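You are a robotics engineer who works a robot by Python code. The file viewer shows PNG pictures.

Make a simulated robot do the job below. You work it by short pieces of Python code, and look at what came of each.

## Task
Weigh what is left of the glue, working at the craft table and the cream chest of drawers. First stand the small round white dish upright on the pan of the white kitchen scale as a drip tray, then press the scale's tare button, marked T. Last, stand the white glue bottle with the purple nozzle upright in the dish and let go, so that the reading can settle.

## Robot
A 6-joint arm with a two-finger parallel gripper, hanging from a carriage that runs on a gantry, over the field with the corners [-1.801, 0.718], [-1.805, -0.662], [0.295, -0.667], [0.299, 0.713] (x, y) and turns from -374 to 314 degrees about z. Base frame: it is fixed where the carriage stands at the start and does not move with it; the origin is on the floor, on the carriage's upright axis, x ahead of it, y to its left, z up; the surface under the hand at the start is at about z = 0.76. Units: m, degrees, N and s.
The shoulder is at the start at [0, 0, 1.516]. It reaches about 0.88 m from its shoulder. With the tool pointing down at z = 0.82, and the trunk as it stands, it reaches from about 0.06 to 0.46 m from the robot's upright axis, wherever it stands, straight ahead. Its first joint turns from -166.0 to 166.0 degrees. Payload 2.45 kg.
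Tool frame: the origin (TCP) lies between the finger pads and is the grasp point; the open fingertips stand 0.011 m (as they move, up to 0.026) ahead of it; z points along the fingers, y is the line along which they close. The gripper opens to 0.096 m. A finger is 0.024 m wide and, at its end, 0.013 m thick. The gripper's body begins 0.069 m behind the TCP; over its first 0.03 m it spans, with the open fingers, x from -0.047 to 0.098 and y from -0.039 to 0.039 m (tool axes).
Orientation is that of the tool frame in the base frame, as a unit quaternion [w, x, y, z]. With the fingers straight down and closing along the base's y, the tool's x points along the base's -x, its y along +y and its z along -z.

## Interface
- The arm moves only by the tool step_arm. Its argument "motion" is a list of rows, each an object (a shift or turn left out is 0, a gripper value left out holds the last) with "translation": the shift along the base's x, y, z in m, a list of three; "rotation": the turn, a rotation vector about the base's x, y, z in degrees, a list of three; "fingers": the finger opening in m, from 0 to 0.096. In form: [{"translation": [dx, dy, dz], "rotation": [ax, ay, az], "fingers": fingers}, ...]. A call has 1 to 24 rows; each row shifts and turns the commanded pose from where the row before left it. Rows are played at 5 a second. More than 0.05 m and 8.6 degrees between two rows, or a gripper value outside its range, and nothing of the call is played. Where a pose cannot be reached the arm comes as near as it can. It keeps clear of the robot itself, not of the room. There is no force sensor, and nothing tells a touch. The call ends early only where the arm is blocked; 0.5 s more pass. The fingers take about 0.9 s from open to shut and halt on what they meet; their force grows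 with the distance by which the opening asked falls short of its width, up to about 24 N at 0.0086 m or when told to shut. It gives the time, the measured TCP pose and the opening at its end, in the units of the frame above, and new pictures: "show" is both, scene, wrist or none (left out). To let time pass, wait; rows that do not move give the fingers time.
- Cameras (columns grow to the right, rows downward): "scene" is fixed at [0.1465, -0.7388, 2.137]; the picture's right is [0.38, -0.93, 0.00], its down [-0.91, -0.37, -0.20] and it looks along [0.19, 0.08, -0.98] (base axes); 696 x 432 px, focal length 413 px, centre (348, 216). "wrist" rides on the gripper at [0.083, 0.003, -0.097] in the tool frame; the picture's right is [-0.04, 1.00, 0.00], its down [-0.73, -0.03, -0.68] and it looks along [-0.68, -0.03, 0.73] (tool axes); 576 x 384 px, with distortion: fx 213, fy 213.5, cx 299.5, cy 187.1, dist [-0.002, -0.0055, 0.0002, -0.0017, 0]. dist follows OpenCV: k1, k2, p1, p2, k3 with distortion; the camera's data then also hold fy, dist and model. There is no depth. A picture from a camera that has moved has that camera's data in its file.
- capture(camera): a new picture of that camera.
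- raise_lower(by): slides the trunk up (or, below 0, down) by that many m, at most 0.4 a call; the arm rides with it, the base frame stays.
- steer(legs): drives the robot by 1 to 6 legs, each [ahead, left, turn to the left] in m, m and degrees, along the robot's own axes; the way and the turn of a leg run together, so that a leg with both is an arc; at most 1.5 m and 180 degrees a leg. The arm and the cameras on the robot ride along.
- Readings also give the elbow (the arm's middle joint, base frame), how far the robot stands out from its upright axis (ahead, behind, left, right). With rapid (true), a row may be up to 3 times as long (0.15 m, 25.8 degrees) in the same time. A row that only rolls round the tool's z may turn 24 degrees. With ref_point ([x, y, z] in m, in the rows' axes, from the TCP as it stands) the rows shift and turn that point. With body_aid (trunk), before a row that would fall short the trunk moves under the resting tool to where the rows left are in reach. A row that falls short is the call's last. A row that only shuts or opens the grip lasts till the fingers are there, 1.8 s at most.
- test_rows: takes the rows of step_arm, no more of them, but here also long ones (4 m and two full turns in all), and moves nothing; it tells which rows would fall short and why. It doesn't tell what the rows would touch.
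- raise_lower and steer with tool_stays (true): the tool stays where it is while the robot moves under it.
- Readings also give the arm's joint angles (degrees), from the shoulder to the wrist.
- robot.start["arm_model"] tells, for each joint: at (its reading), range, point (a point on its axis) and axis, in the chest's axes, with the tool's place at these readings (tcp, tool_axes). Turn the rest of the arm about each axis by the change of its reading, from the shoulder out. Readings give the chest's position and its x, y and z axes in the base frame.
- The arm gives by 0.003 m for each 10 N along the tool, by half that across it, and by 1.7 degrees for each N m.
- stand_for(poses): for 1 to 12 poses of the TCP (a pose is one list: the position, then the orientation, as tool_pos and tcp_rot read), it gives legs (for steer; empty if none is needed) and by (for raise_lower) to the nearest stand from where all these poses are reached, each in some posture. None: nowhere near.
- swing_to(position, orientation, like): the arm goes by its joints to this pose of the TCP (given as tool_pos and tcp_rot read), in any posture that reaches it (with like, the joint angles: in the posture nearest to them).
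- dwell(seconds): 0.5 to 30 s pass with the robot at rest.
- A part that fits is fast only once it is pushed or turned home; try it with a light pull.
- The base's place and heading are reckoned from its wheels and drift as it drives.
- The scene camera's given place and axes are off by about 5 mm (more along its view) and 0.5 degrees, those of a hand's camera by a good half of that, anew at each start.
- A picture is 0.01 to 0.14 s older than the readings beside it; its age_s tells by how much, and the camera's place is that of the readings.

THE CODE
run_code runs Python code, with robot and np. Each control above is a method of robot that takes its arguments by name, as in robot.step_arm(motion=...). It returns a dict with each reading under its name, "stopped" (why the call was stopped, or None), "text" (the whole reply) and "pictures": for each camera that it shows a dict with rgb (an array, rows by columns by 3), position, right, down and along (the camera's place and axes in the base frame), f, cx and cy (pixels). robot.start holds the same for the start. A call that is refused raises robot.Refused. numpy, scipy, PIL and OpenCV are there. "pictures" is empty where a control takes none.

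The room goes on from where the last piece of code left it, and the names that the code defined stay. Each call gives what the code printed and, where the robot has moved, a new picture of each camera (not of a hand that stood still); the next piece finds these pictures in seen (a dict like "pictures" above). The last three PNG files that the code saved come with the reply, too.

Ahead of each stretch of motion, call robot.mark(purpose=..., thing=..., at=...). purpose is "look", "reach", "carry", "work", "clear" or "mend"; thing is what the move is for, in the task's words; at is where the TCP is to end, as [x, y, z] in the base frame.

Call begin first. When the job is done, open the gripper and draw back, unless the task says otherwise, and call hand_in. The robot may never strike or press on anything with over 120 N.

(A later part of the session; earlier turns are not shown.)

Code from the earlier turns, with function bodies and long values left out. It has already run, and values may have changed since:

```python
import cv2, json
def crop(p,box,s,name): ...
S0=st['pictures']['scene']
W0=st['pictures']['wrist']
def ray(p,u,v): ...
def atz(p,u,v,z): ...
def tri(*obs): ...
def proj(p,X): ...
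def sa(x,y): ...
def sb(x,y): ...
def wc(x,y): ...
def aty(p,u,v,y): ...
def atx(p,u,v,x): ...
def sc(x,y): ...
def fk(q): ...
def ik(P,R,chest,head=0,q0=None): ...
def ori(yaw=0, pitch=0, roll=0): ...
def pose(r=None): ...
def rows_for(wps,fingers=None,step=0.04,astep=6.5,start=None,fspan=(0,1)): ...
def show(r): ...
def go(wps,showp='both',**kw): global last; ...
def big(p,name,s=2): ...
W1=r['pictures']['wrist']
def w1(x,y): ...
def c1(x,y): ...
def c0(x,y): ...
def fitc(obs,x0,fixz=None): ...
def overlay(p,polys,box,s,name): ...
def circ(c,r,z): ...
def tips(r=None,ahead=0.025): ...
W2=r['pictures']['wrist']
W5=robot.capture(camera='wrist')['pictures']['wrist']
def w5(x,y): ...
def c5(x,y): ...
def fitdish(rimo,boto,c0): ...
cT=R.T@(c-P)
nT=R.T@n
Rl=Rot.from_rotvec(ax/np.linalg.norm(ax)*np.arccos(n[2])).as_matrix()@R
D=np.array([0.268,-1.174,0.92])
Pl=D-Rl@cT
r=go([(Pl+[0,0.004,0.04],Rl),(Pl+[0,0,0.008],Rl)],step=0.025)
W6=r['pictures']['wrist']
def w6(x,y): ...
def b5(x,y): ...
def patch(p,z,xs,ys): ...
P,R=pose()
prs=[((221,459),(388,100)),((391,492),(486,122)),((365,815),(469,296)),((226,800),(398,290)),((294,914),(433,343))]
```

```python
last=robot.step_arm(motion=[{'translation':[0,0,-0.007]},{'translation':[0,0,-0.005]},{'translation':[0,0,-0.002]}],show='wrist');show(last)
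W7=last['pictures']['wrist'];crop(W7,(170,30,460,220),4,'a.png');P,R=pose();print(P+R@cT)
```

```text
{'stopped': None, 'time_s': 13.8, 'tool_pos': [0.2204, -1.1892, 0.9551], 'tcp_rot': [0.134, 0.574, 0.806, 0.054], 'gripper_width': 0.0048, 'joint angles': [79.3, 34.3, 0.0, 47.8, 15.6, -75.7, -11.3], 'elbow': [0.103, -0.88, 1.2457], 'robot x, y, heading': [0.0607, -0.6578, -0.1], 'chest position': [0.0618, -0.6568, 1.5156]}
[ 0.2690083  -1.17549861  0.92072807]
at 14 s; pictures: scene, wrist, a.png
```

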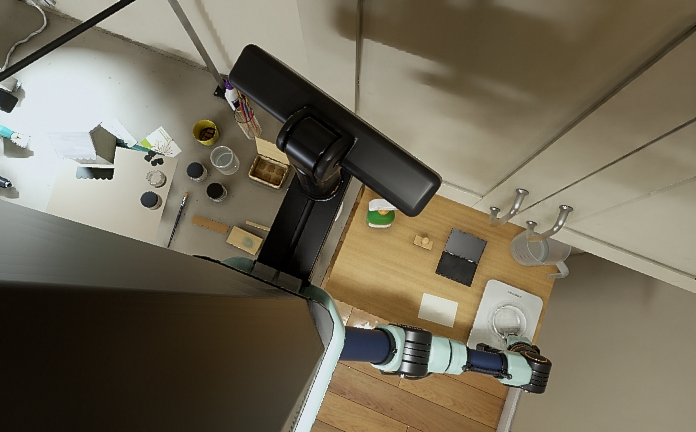

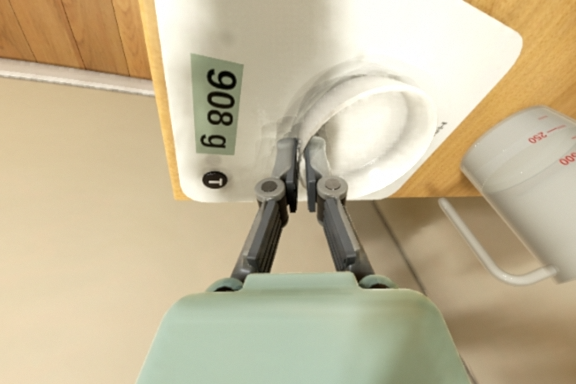

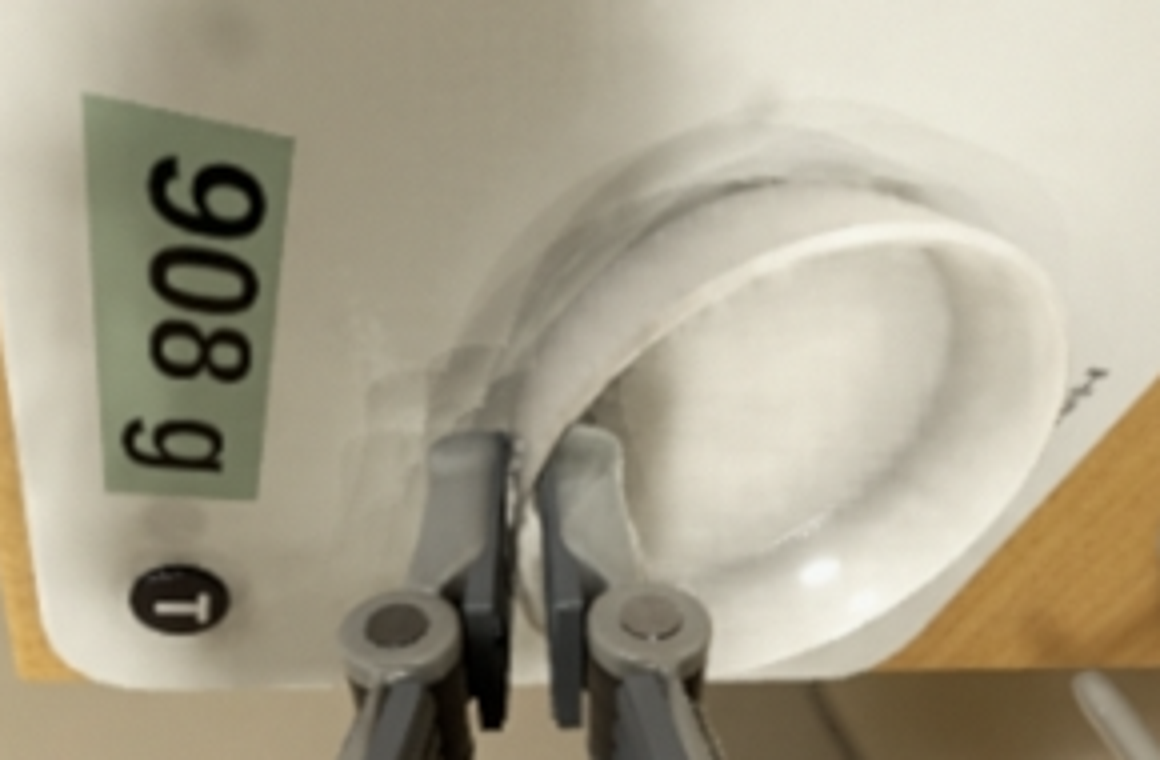

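```python
def c7(x,y): return (W7,170+x/4-0.5,30+y/4-0.5)
T=atz(*c7(180,607),0.923);print('T',T,atz(*c7(130,600),0.923)-atz(*c7(231,600),0.923))
robot.mark(purpose='clear',thing='small round white dish',at=(P-0.045*R[:,2]).round(4).tolist())
up=(-0.0225*R[:,2]).tolist()
last=robot.step_arm(motion=[{'translation':[0,0,0.0045]},{'fingers':0.026},{'translation':up},{'translation':up}]);show(last)
Rb=ori(-78,20,0)
edge=np.array([0.010,0,0.0235])   # near lower edge of the shut fingertips, tool frame
Pb=T-0.0018*Rb[:,1]-Rb@edge
robot.mark(purpose='reach',thing='tare button T',at=Pb.round(4).tolist())
P,R=pose()
r=go([((P+Pb)/2+[0,0,0.03],ori(-75,15,6)),(Pb+[0,0,0.02],Rb)],fingers=0.0,step=0.03)
W8=r['pictures']['wrist'];crop(W8,(200,0,520,220),4,'a.png')
```

```text
T [ 0.17400835 -1.2264898   0.923     ] [-0.01690255 -0.0005409   0.        ]
{'stopped': None, 'time_s': 15.3, 'tool_pos': [0.206, -1.1849, 0.9963], 'tcp_rot': [0.127, 0.578, 0.804, 0.052], 'gripper_width': 0.026, 'joint angles': [80.3, 31.2, 0.0, 61.3, 14.5, -86.2, -9.0], 'elbow': [0.0967, -0.8699, 1.2337], 'robot x, y, heading': [0.0607, -0.6579, -0.1], 'chest position': [0.0618, -0.6568, 1.5154]}
{'stopped': None, 'time_s': 16.7, 'tool_pos': [0.1714, -1.2277, 0.9694], 'tcp_rot': [0.138, 0.619, 0.766, -0.107], 'gripper_width': 0.0, 'joint angles': [79.3, 28.7, 0.0, 59.5, 0.9, -68.1, -1.5], 'elbow': [0.1004, -0.8562, 1.223], 'robot x, y, heading': [0.0607, -0.6579, -0.1], 'chest position': [0.0618, -0.6567, 1.5154]}
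at 17 s; pictures: scene, wrist, a.png
```

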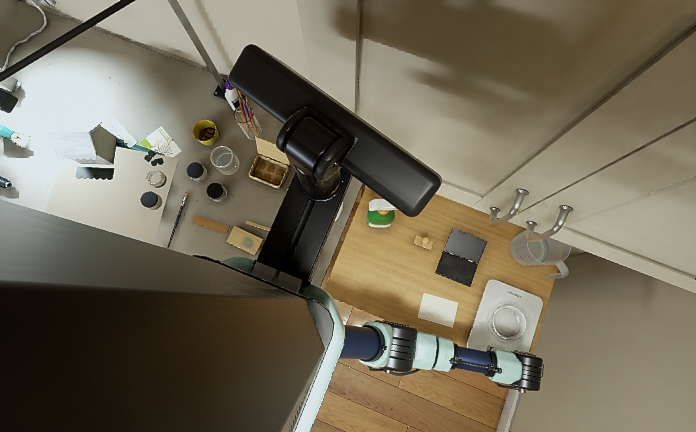

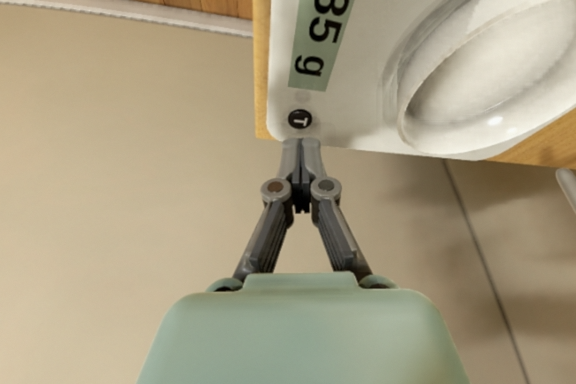

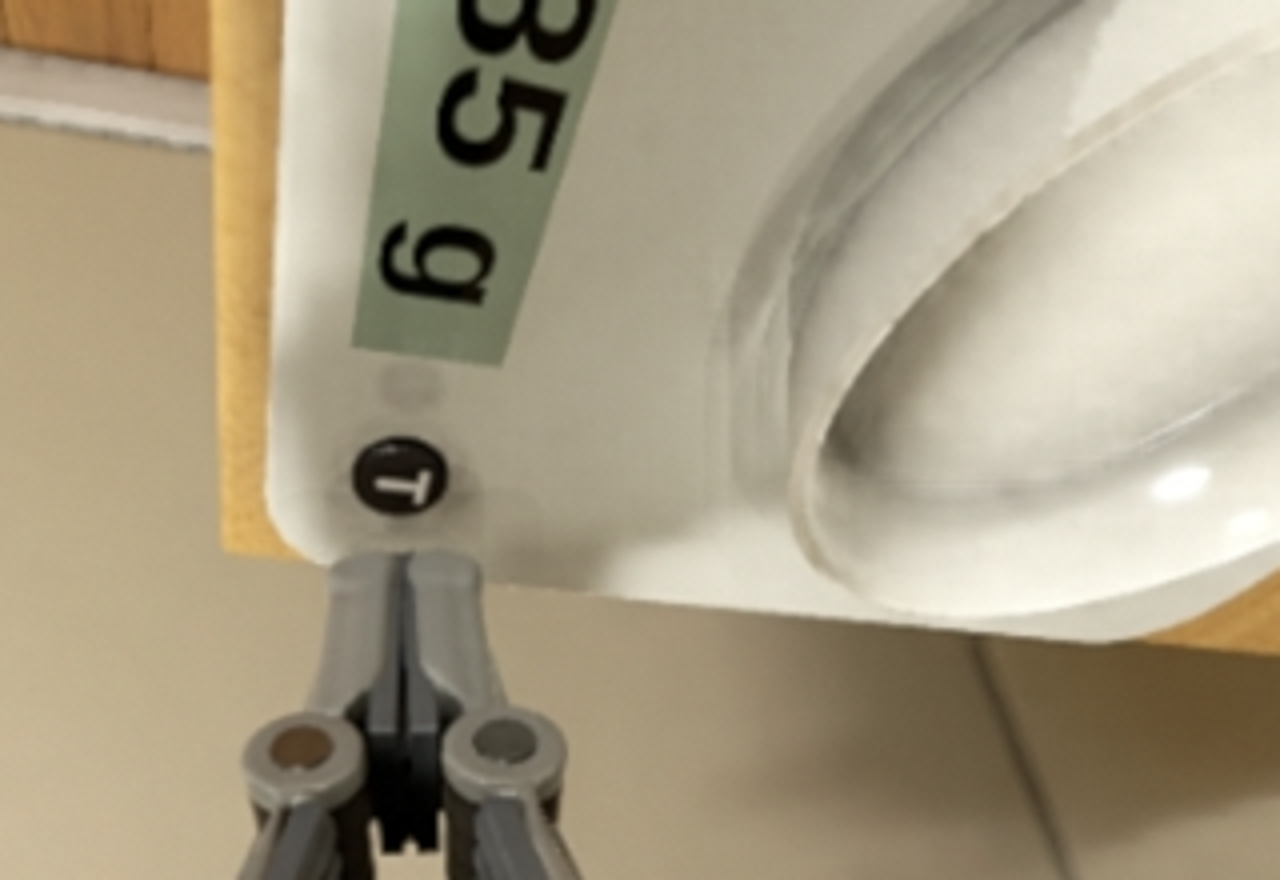

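```python
def c8(x,y): return (W8,200+x/4-0.5,y/4-0.5)
print(tri(c7(180,607),c8(401,485)), tri(c7(257,499),c8(502,366)),tri(c7(105,491),c8(353,346)))
for z in (.92,.923,.926): print(z,atz(*c8(401,485),z),atz(*c7(180,607),z))
P,R=pose();print('edge',P+R@edge, (proj(W8,P+R@edge)+.5-[200,0])*4,(proj(W8,P+R@edge-[0,0,.02])+.5-[200,0])*4)
o,d=ray(*c8(404,552));o=R.T@(o-P);d=R.T@d
for x in (.008,.010,.012): print(o+d*(x-o[0])/d[0])
```

```text
(array([ 0.1743, -1.2312,  0.9195]), [0.0006, 0.0006]) (array([ 0.1866, -1.2073,  0.9151]), [0.0007, 0.0007]) (array([ 0.1625, -1.2067,  0.9162]), [0.0006, 0.0006])
0.92 [ 0.17449594 -1.23148793  0.92      ] [ 0.17407797 -1.22978579  0.92      ]
0.923 [ 0.17389551 -1.22848291  0.923     ] [ 0.17400835 -1.2264898   0.923     ]
0.926 [ 0.17329508 -1.2254779   0.926     ] [ 0.17393873 -1.22319381  0.926     ]
edge [ 0.17129537 -1.22637983  0.94389517] [[390.23834731 570.74405613]] [[388.33267157 478.38106286]]
[0.008      0.00217762 0.03277245]
[0.01       0.00223875 0.0292656 ]
[0.012      0.00229988 0.02575876]
at 17 s; pictures: none, as the robot has not moved
```

```python
edge=np.array([0.0105,0.0022,0.0255]);T=np.array([0.1741,-1.2295,0.922])
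P,R=pose();dlt=T-(P+R@edge);print(dlt)
robot.mark(purpose='work',thing='tare button T',at=(P+dlt-[0,0,.005]).round(4).tolist())
last=robot.step_arm(motion=[{'translation':[dlt[0],dlt[1],dlt[2]+0.008]},{'translation':[0,0,-0.007]},{'translation':[0,0,-0.004]},{'translation':[0,0,-0.002]}],show='wrist');show(last)
W9=last['pictures']['wrist'];crop(W9,(200,0,400,220),4,'a.png');P9,R9=pose();print('edge',P9+R9@edge)
robot.mark(purpose='clear',thing='tare button T',at=(P9+[0,0.01,0.035]).round(4).tolist())
last=robot.step_arm(motion=[{'translation':[0,0,0.015]},{'translation':[0.002,0.015,0.025]}],show='wrist');show(last)
W10=last['pictures']['wrist'];crop(W10,(200,0,520,220),4,'b.png')
```

```text
[ 0.00059439 -0.00337454 -0.01986044]
{'stopped': None, 'time_s': 17.7, 'tool_pos': [0.1744, -1.2321, 0.9451], 'tcp_rot': [0.138, 0.619, 0.765, -0.109], 'gripper_width': 0.0, 'joint angles': [79.0, 31.0, 0.0, 51.2, 0.7, -61.9, -1.3], 'elbow': [0.1019, -0.8672, 1.2299], 'robot x, y, heading': [0.0607, -0.6579, -0.1], 'chest position': [0.0616, -0.6569, 1.5155]}
edge [ 0.17644774 -1.23061948  0.91755086]
{'stopped': None, 'time_s': 18.5, 'tool_pos': [0.1761, -1.2166, 0.9836], 'tcp_rot': [0.139, 0.618, 0.766, -0.108], 'gripper_width': 0.0, 'joint angles': [78.5, 26.2, 0.0, 66.4, 0.5, -72.4, -0.7], 'elbow': [0.0978, -0.8439, 1.2126], 'robot x, y, heading': [0.0607, -0.6579, -0.1], 'chest position': [0.0618, -0.6568, 1.5154]}
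at 18 s; pictures: scene, wrist, a.png, b.png
```

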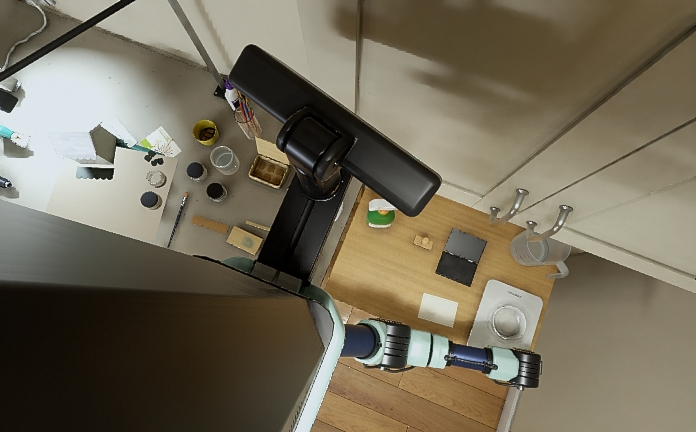

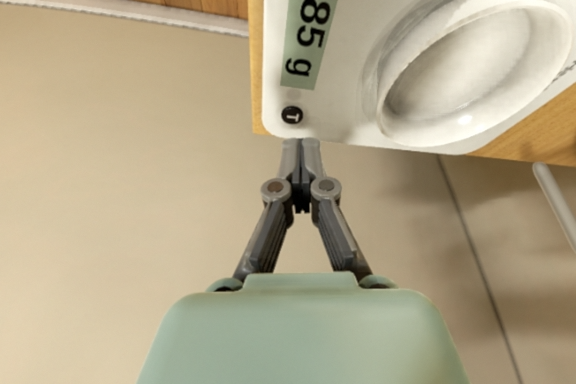

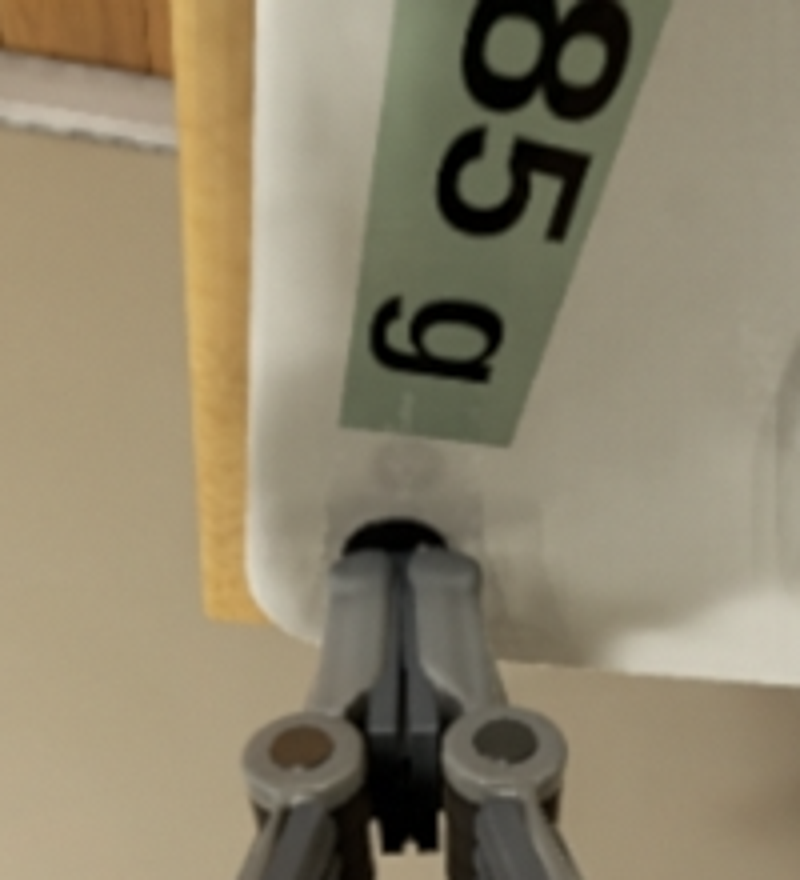

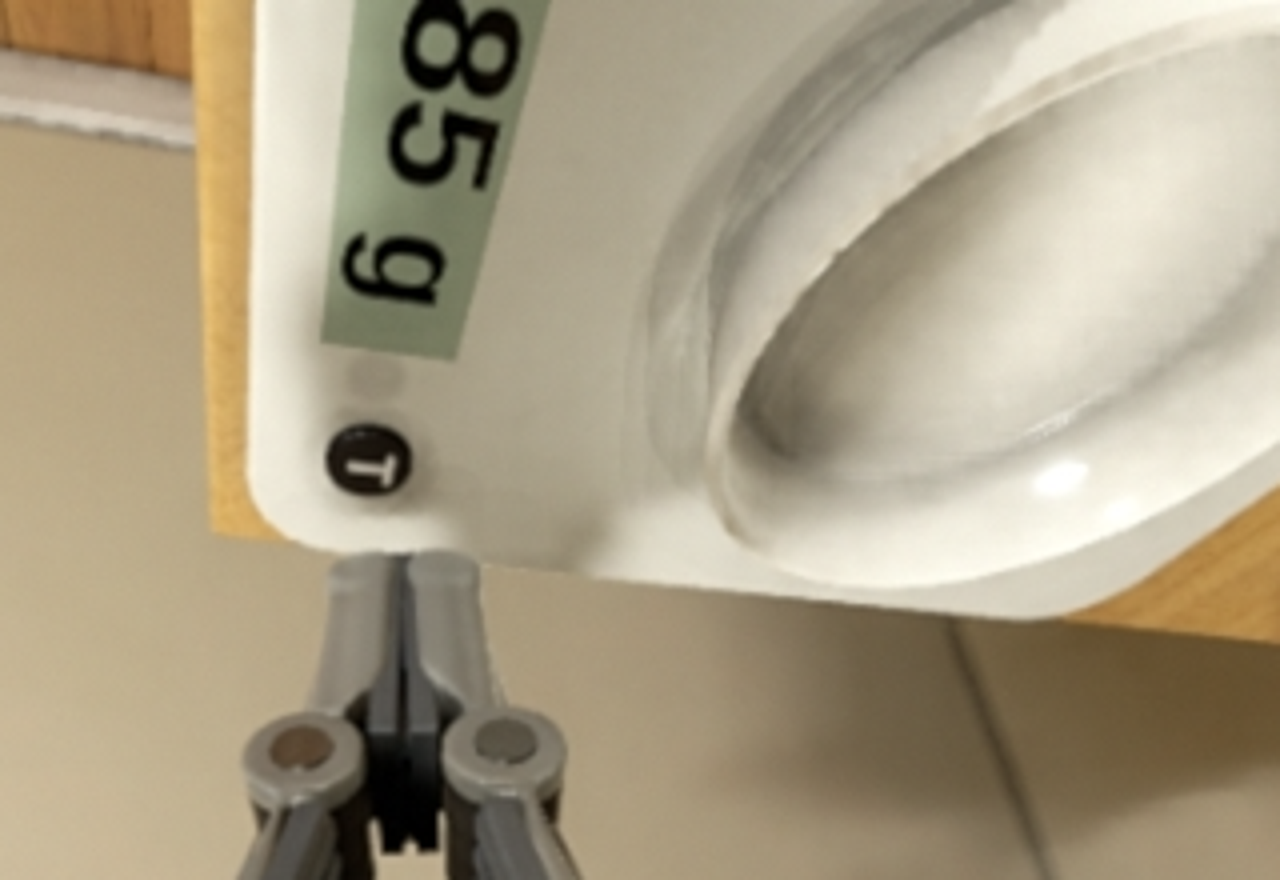

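```python
last=robot.dwell(seconds=1.0)
W11=robot.capture(camera='wrist')['pictures']['wrist'];crop(W11,(200,0,520,220),3,'a.png')
def c9(x,y): return (W9,200+x/4-0.5,y/4-0.5)
def c10(x,y): return (W10,200+x/4-0.5,y/4-0.5)
print(tri(c7(257,499),c8(502,366),c9(511,446),c10(456,360)),tri(c7(105,491),c8(353,346),c9(339,426),c10(321,342)),tri(c7(180,607),c8(401,485),c10(370,468)))
```

```text
(array([ 0.1872, -1.2066,  0.9152]), [0.0009, 0.0012, 0.0005, 0.0015]) (array([ 0.163 , -1.2059,  0.9165]), [0.0008, 0.0011, 0.0007, 0.0016]) (array([ 0.1745, -1.2263,  0.9237]), [0.0007, 0.0013, 0.0015])
at 19 s; pictures: scene, wrist, a.png
```

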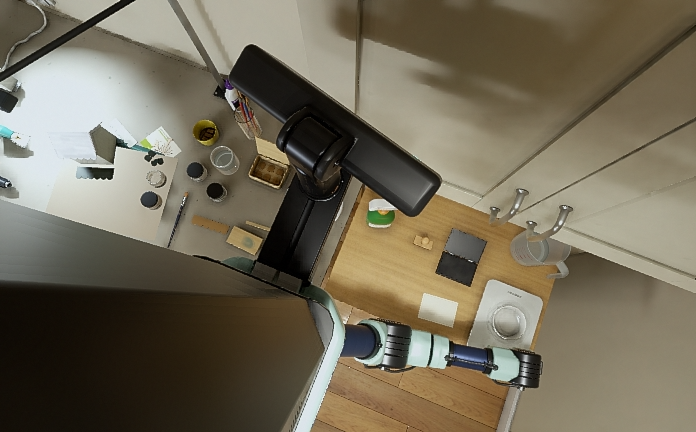

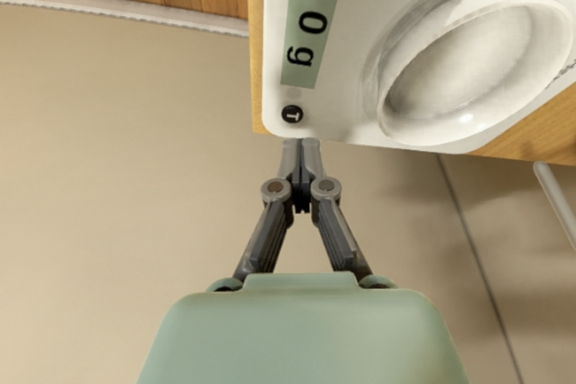

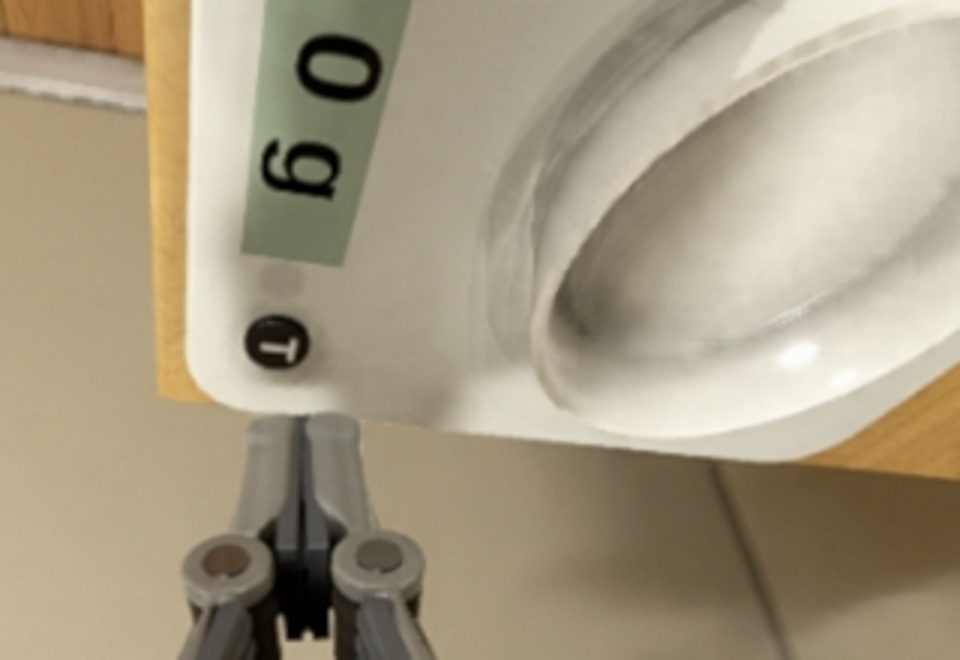

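```python
crop(W1,(440,0,576,310),4,'a.png');crop(W2,(460,20,576,310),4,'b.png')
# scene-to-hand offset from the lid corners, then heights with the corrected scene ray
def Scorr(x,y,off=(0.007,0.0135,0)):
    p=dict(S0);p['position']=S0['position']+np.array(off);_,u,v=sa(x,y);return (p,u,v)
print('lid check',tri(Scorr(626,431),wc(346,322)))
print('nozzle',tri(Scorr(482,150),wc(578,496)),'cap',tri(Scorr(495,172),wc(579,462)))
print('cup rim',tri(Scorr(373,408),wc(641,220)),'glass',tri(Scorr(459,537),wc(455,130)))
print('jar ring',tri(Scorr(570,318),wc(450,402)),'brush tips',tri(Scorr(531,193),wc(445,540)))
cupw=[(585,222),(600,182),(640,163),(680,180),(697,217),(680,260),(640,277),(598,260)]
cups=[(315,415),(330,367),(375,348),(418,368),(432,405),(412,445),(370,462),(330,448)]
for z in (.79,.80,.81,.82): print(z,fitc([wc(*q) for q in cupw],[.5,-.05,.04],z),fitc([Scorr(*q) for q in cups],[.5,-.05,.04],z))
print('pole',atz(*wc(659,368),.765),'jar base',atz(*wc(480,287),.765))
```

```text
lid check (array([ 0.5267, -0.2478,  0.88  ]), [0.0015, 0.0015])
nozzle (array([ 0.6482, -0.1034,  0.9374]), [0.0023, 0.0023]) cap (array([ 0.6492, -0.1032,  0.907 ]), [0.0015, 0.0015])
cup rim (array([ 0.4992, -0.0498,  0.8025]), [0.0013, 0.0013]) glass (array([ 0.4294, -0.1598,  0.8347]), [0.0004, 0.0004])
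jar ring (array([ 0.5784, -0.1889,  0.9029]), [0.0036, 0.0036]) brush tips (array([ 0.609 , -0.1745,  0.9915]), [0.0011, 0.0011])
0.79 (array([ 0.5102, -0.0487,  0.044 ]), np.float64(0.0013)) (array([ 0.5031, -0.0427,  0.0416]), np.float64(0.0015))
0.8 (array([ 0.5058, -0.0495,  0.0426]), np.float64(0.0012)) (array([ 0.5005, -0.0478,  0.0413]), np.float64(0.0015))
0.81 (array([ 0.5015, -0.0503,  0.0413]), np.float64(0.0012)) (array([ 0.4979, -0.0529,  0.041 ]), np.float64(0.0015))
0.82 (array([ 0.4971, -0.0511,  0.0399]), np.float64(0.0011)) (array([ 0.4953, -0.0579,  0.0407]), np.float64(0.0015))
pole [ 0.68099942 -0.02266014  0.765     ] jar base [ 0.57381362 -0.19349831  0.765     ]
at 19 s; pictures: a.png, b.png
```

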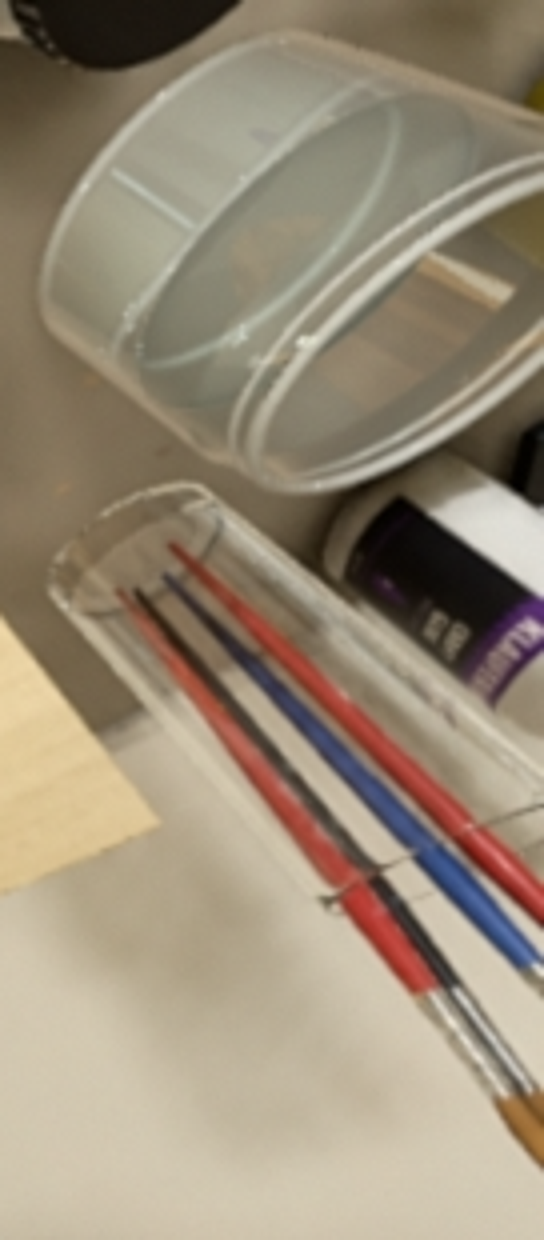

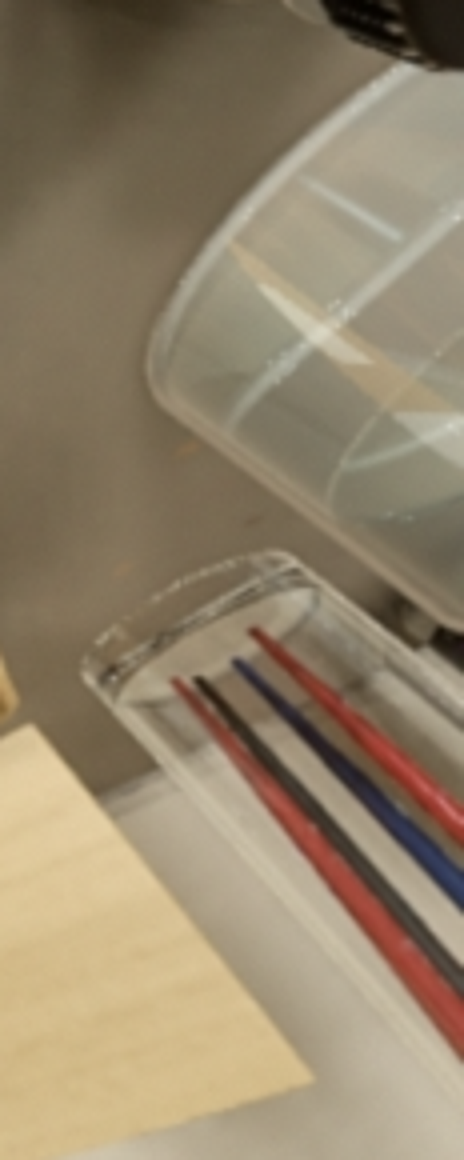

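```python
robot.mark(purpose='reach',thing='white glue bottle with the purple nozzle',at=[0.643,-0.10,0.85])
last=robot.steer(legs=[[0.09,0.505,0]]);show(last)
ch=np.array(last['chest position'])
wps=[([0.335,-0.50,1.02],ori(-60,24,0)),([0.44,-0.20,1.015],ori(-28,31,0)),([0.55,-0.078,0.955],ori(-15,36,0))]
q=last['joint angles']
for w in wps+[([0.643,-0.10,0.85],ori(-15,45,0))]:
    o=ik(w[0],w[1],ch,q0=q);q=o[0];print(o)
rows=rows_for(wps,fingers=0.07);print(len(rows),robot.test_rows(motion=rows)['text'])
```

```text
{'stopped': None, 'time_s': 22.5, 'tool_pos': [0.2662, -0.7189, 0.9841], 'tcp_rot': [0.138, 0.617, 0.767, -0.108], 'gripper_width': 0.0, 'joint angles': [78.5, 26.3, 0.0, 66.2, 0.5, -72.3, -0.7], 'elbow': [0.1847, -0.3458, 1.2145], 'robot x, y, heading': [0.1466, -0.1652, 0.3], 'chest position': [0.149, -0.1614, 1.5154]}
(array([ 61.6,  -6.4,   0. , 115.1,   0.7, -84.7,  -1.5]), 0.0, array([ 0.147, -0.158,  1.16 ]), array([ 0.29 , -0.422,  1.222]))
(array([ -4.5, -24.6,   0. , 126.4, -16.6, -75.5,  32.9]), 0.0, array([ 0.035, -0.17 ,  1.178]), array([ 0.339, -0.146,  1.205]))
(array([-23. ,  -6.9,   0. ,  98.9, -23.7, -64.3,  43.1]), 0.0, array([ 0.143, -0.164,  1.16 ]), array([ 0.424, -0.044,  1.134]))
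(array([-16.6,  10.6,   0. ,  53. , -45.3, -31.4,  64.3]), 0.0, array([ 0.246, -0.133,  1.174]), array([ 0.492, -0.059,  1.007]))
20 every row is in reach
at 23 s; pictures: scene, wrist
```

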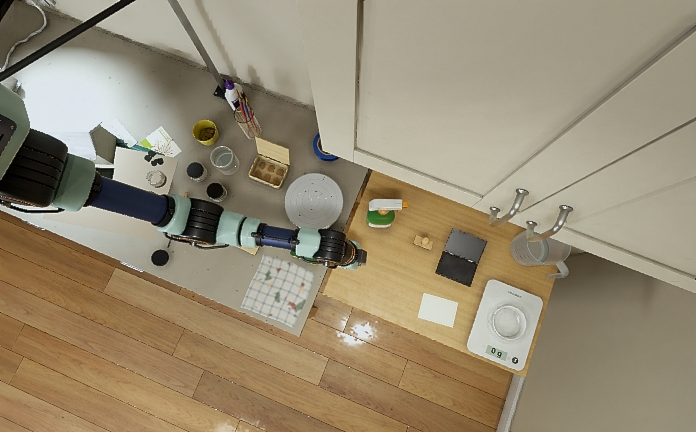

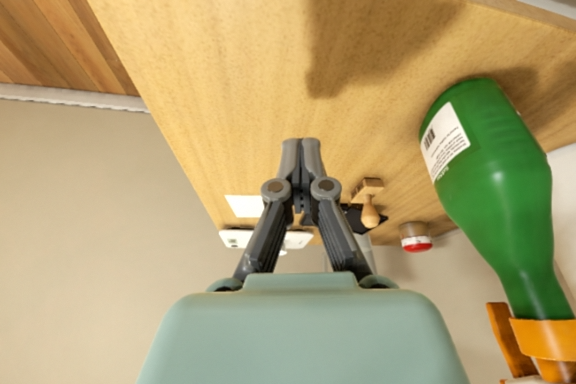

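```python
r=go(wps,fingers=0.07,fspan=(0.4,1))
W12=r['pictures']['wrist'];big(W12,'a.png');crop(r['pictures']['scene'],(130,50,370,260),4,'b.png')
```

```text
{'stopped': None, 'time_s': 27.0, 'tool_pos': [0.5512, -0.0772, 0.9574], 'tcp_rot': [0.307, 0.124, 0.943, -0.041], 'gripper_width': 0.0702, 'joint angles': [-22.7, -6.8, 0.0, 99.1, -23.8, -64.4, 42.9], 'elbow': [0.1447, -0.1662, 1.1579], 'robot x, y, heading': [0.1467, -0.1649, 0.3], 'chest position': [0.149, -0.1611, 1.5154]}
at 27 s; pictures: scene, wrist, a.png, b.png
```

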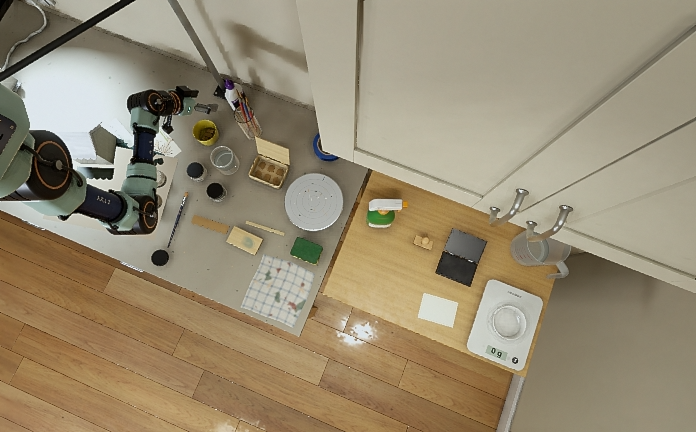

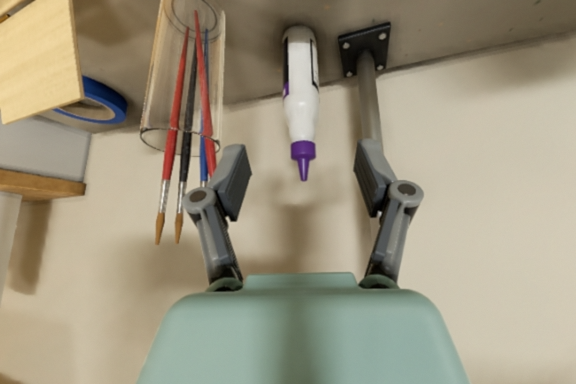

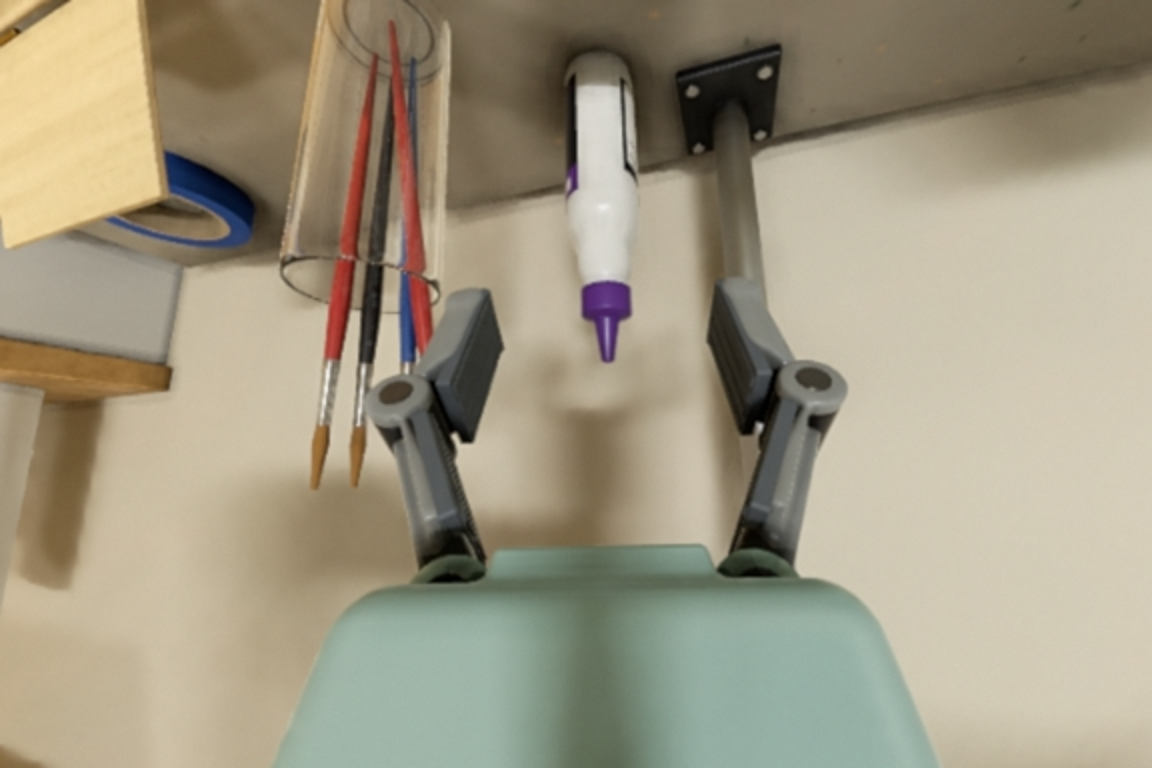

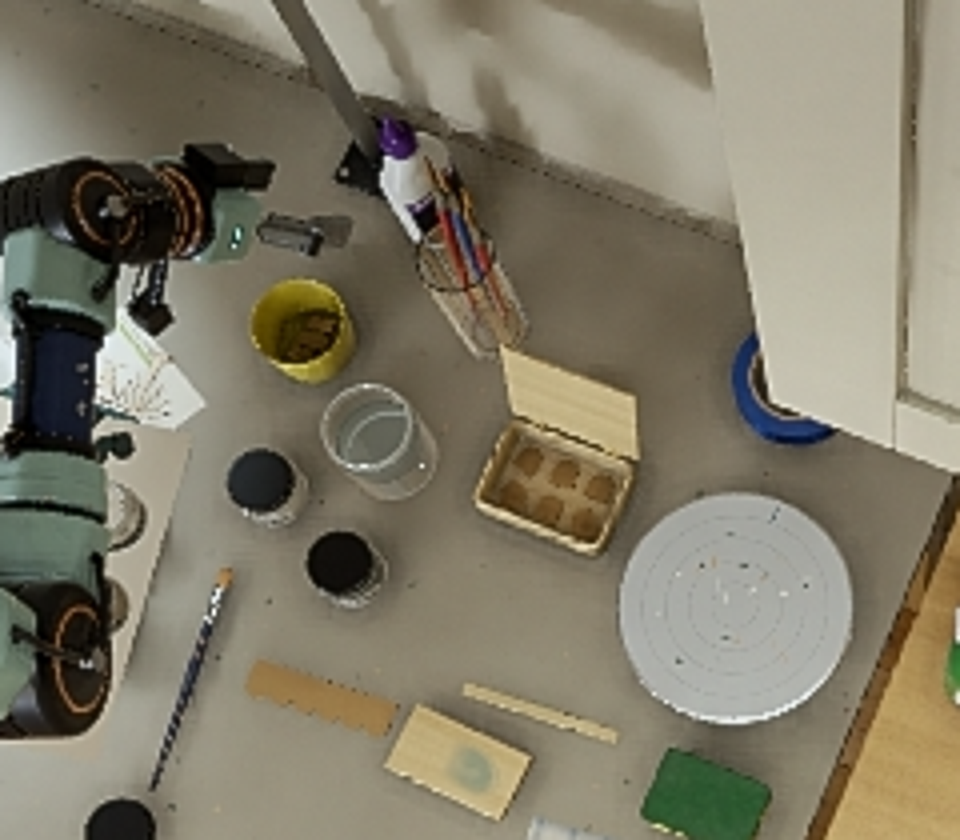

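```python
def w12(x,y): return (W12,x/2-0.5,y/2-0.5)
def b0(x,y): return (W0,220+x/7-0.5,130+y/7-0.5)
for a,b in [((696,345),(692,91)),((836,339),(765,73)),((691,467),(698,149)),((824,463),(760,135))]:
    print('screw',tri(b0(*a),w12(*b)),atz(*b0(*a),.767)-atz(*w12(*b),.767))
print('nozzle',tri(b0(482,825),w12(608,361)))
print('cap front bottom',tri(b0(488,638),w12(606,281)))
print('lid',tri(wc(346,322),w12(169,196),w1(960,411)))
print('base front',atz(*w12(597,52),.761),atz(*b0(510,228),.761))
print('brush',tri(wc(445,540),Scorr(531,193)), [aty(*w12(*q),-0.2) for q in [(315,489),(355,487)]])
crop(W12,(260,10,350,195),6,'a.png')
```

```text
screw (array([ 0.6562, -0.0467,  0.776 ]), [0.0011, 0.0011]) [0.00026207 0.00272048 0.        ]
screw (array([ 0.6558, -0.0058,  0.7763]), [0.001, 0.001]) [-0.00075296  0.00226246  0.        ]
screw (array([ 0.7093, -0.0469,  0.7741]), [0.001, 0.001]) [-0.00036038  0.00243738  0.        ]
screw (array([ 0.712 , -0.0044,  0.7714]), [0.0012, 0.0012]) [9.77009456e-05 2.65045397e-03 0.00000000e+00]
nozzle (array([ 0.6532, -0.1027,  0.9357]), [0.0005, 0.0005])
cap front bottom (array([ 0.6463, -0.1017,  0.8914]), [0.0006, 0.0006])
lid (array([ 0.5288, -0.2483,  0.8805]), [0.0008, 0.0014, 0.0007])
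base front [ 0.62730359 -0.09745564  0.761     ] [ 0.62379339 -0.09887353  0.761     ]
brush (array([ 0.609 , -0.1745,  0.9915]), [0.0011, 0.0011]) [array([ 0.566, -0.2  ,  0.997]), array([ 0.585, -0.2  ,  0.998])]
at 27 s; pictures: a.png
```

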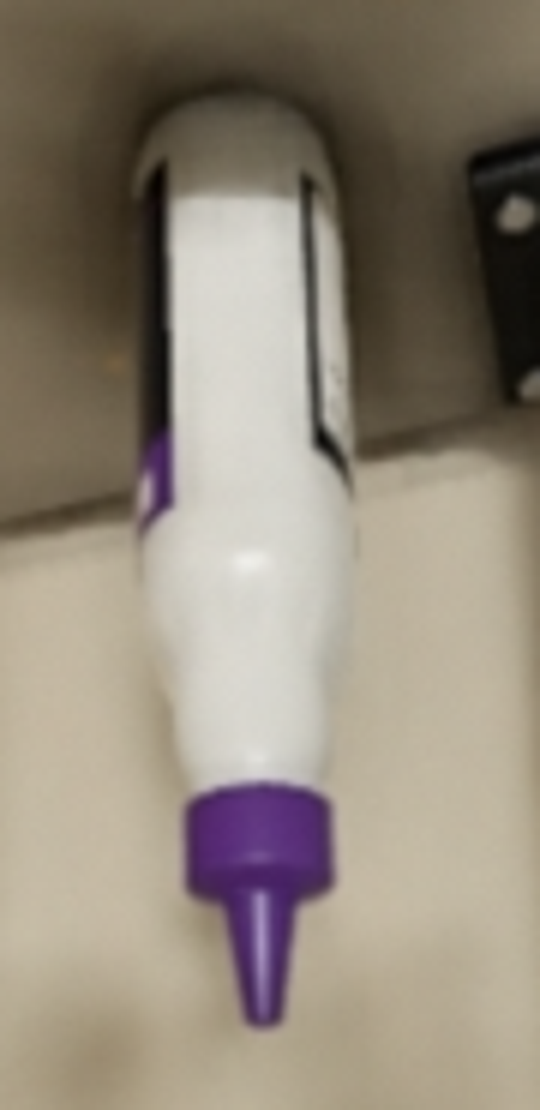

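```python
def c12(x,y): return (W12,260+x/6-0.5,10+y/6-0.5)
h=np.array([np.cos(np.radians(-14)),np.sin(np.radians(-14)),0]);B=np.array([0.655,-0.1035,0])
def atplane(o,Q,n):
    p,d=ray(*o);return p+d*((Q-p)@n)/(d@n)
for a,b in [((136,300),(343,300)),((138,450),(352,450)),((141,560),(357,560)),((160,680),(338,680)),((187,850),(334,850)),((248,1020),(282,1020))]:
    A_,B_=atplane(c12(*a),B,h),atplane(c12(*b),B,h);print(((A_+B_)/2).round(4),np.linalg.norm(A_-B_).round(4))
Rk=ori(-14,42,0)
Gb=np.array([0.655,-0.1038,0.837])-0.004*Rk[:,2]-0.002*Rk[:,1];print(Gb)
wps=[(Gb-0.06*Rk[:,2],Rk),(Gb,Rk)]
rows=rows_for(wps,step=0.028);print(len(rows),robot.test_rows(motion=rows)['text'])
```

```text
[ 0.6547 -0.1047  0.7805] 0.0433
[ 0.6548 -0.1044  0.8158] 0.0436
[ 0.6548 -0.1042  0.8405] 0.0431
[ 0.6547 -0.1048  0.8663] 0.0348
[ 0.655  -0.1035  0.9014] 0.028
[ 0.655  -0.1035  0.9345] 0.0063
[ 0.65191914 -0.10509308  0.83997258]
7 every row is in reach
at 27 s; pictures: scene, wrist
```

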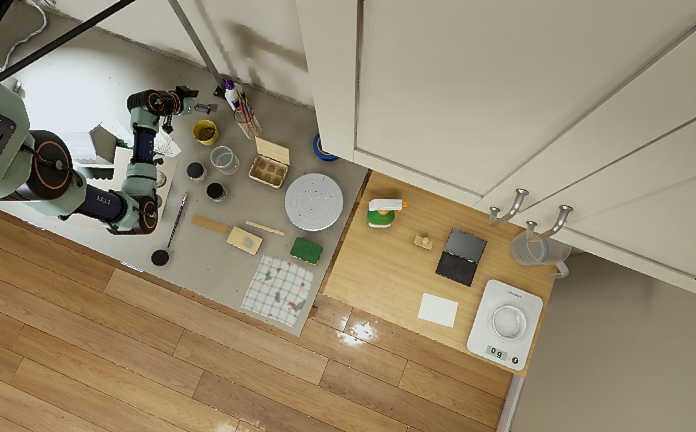

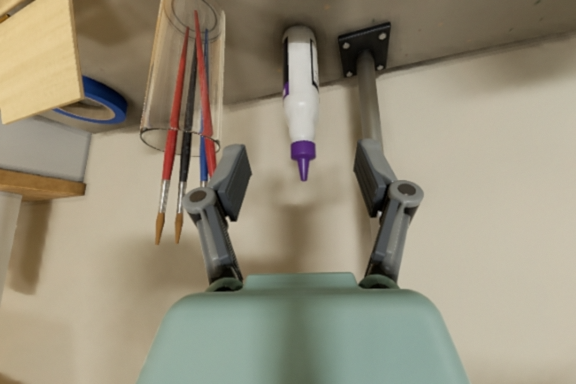

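```python
Gb=Gb+[0,-0.0004,-0.001]
r=go([(Gb-0.06*Rk[:,2],Rk),(Gb,Rk)],step=0.028)
W13=r['pictures']['wrist'];big(W13,'a.png');crop(r['pictures']['scene'],(160,50,290,170),7,'b.png')
```

```text
{'stopped': None, 'time_s': 28.8, 'tool_pos': [0.6533, -0.1049, 0.8375], 'tcp_rot': [0.355, 0.116, 0.927, -0.043], 'gripper_width': 0.0702, 'joint angles': [-13.8, 14.7, 0.0, 45.9, -41.0, -28.6, 59.3], 'elbow': [0.2697, -0.1283, 1.1829], 'robot x, y, heading': [0.1467, -0.1649, 0.3], 'chest position': [0.1491, -0.1611, 1.5154]}
at 29 s; pictures: scene, wrist, a.png, b.png
```

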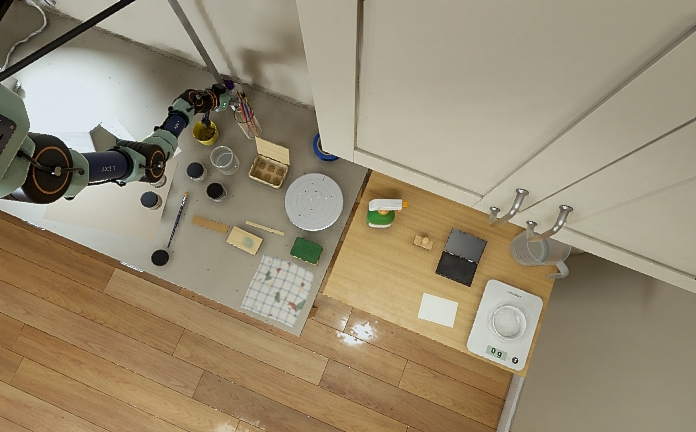

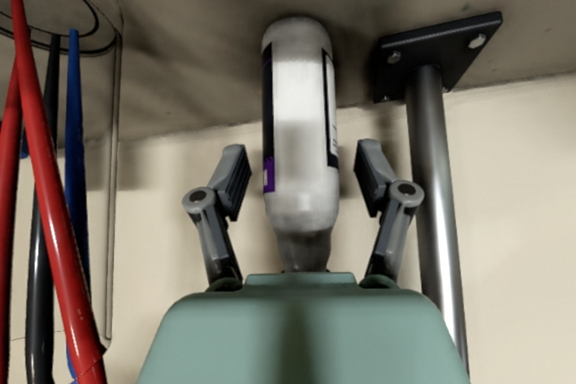

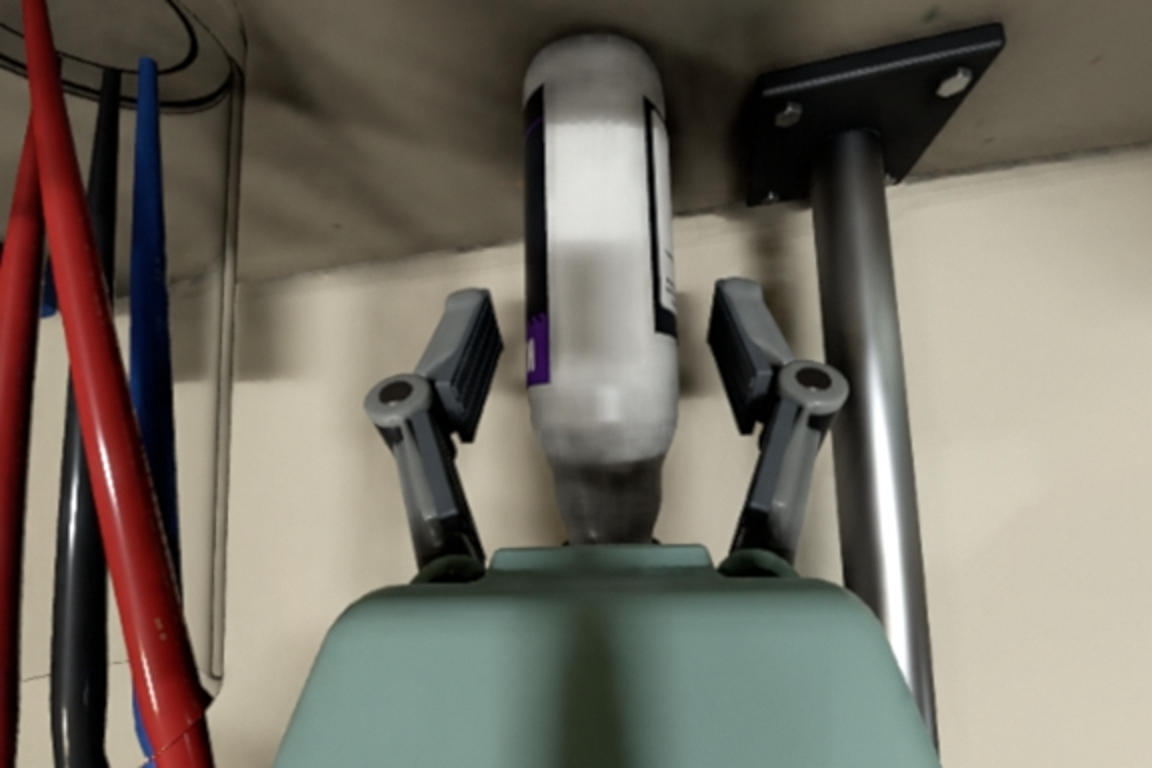

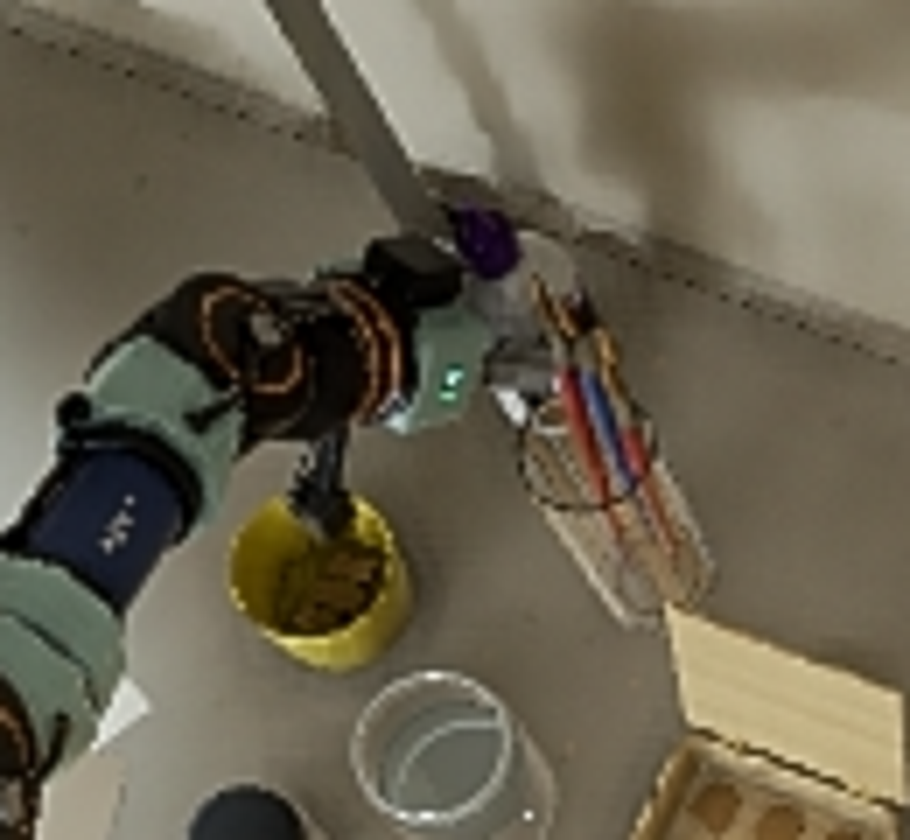

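```python
def w13(x,y): return (W13,x/2-0.5,y/2-0.5)
print('base front',atz(*w13(594,33),.761),tri(w13(594,33),w12(597,52)),'label corner',tri(w13(549,383),c12(172,505)),tri(w13(656,333),c12(315,445)))
last=robot.step_arm(motion=[{'fingers':0.036}],show='wrist');show(last)
W14=last['pictures']['wrist'];big(W14,'a.png');Pk,Rk_=pose()
```

```text
base front [ 0.62576019 -0.09525847  0.761     ] (array([ 0.6385, -0.0996,  0.7481]), [0.0009, 0.0009]) label corner (array([ 0.6262, -0.1096,  0.846 ]), [0.0006, 0.0006]) (array([ 0.6326, -0.0846,  0.8351]), [0.0004, 0.0004])
{'stopped': None, 'time_s': 30.0, 'tool_pos': [0.6528, -0.1049, 0.8374], 'tcp_rot': [0.355, 0.116, 0.927, -0.042], 'gripper_width': 0.0415, 'joint angles': [-13.9, 14.6, 0.0, 46.0, -41.0, -28.7, 59.2], 'elbow': [0.2697, -0.1283, 1.1829], 'robot x, y, heading': [0.1467, -0.1649, 0.3], 'chest position': [0.149, -0.1611, 1.5154]}
at 30 s; pictures: scene, wrist, a.png
```

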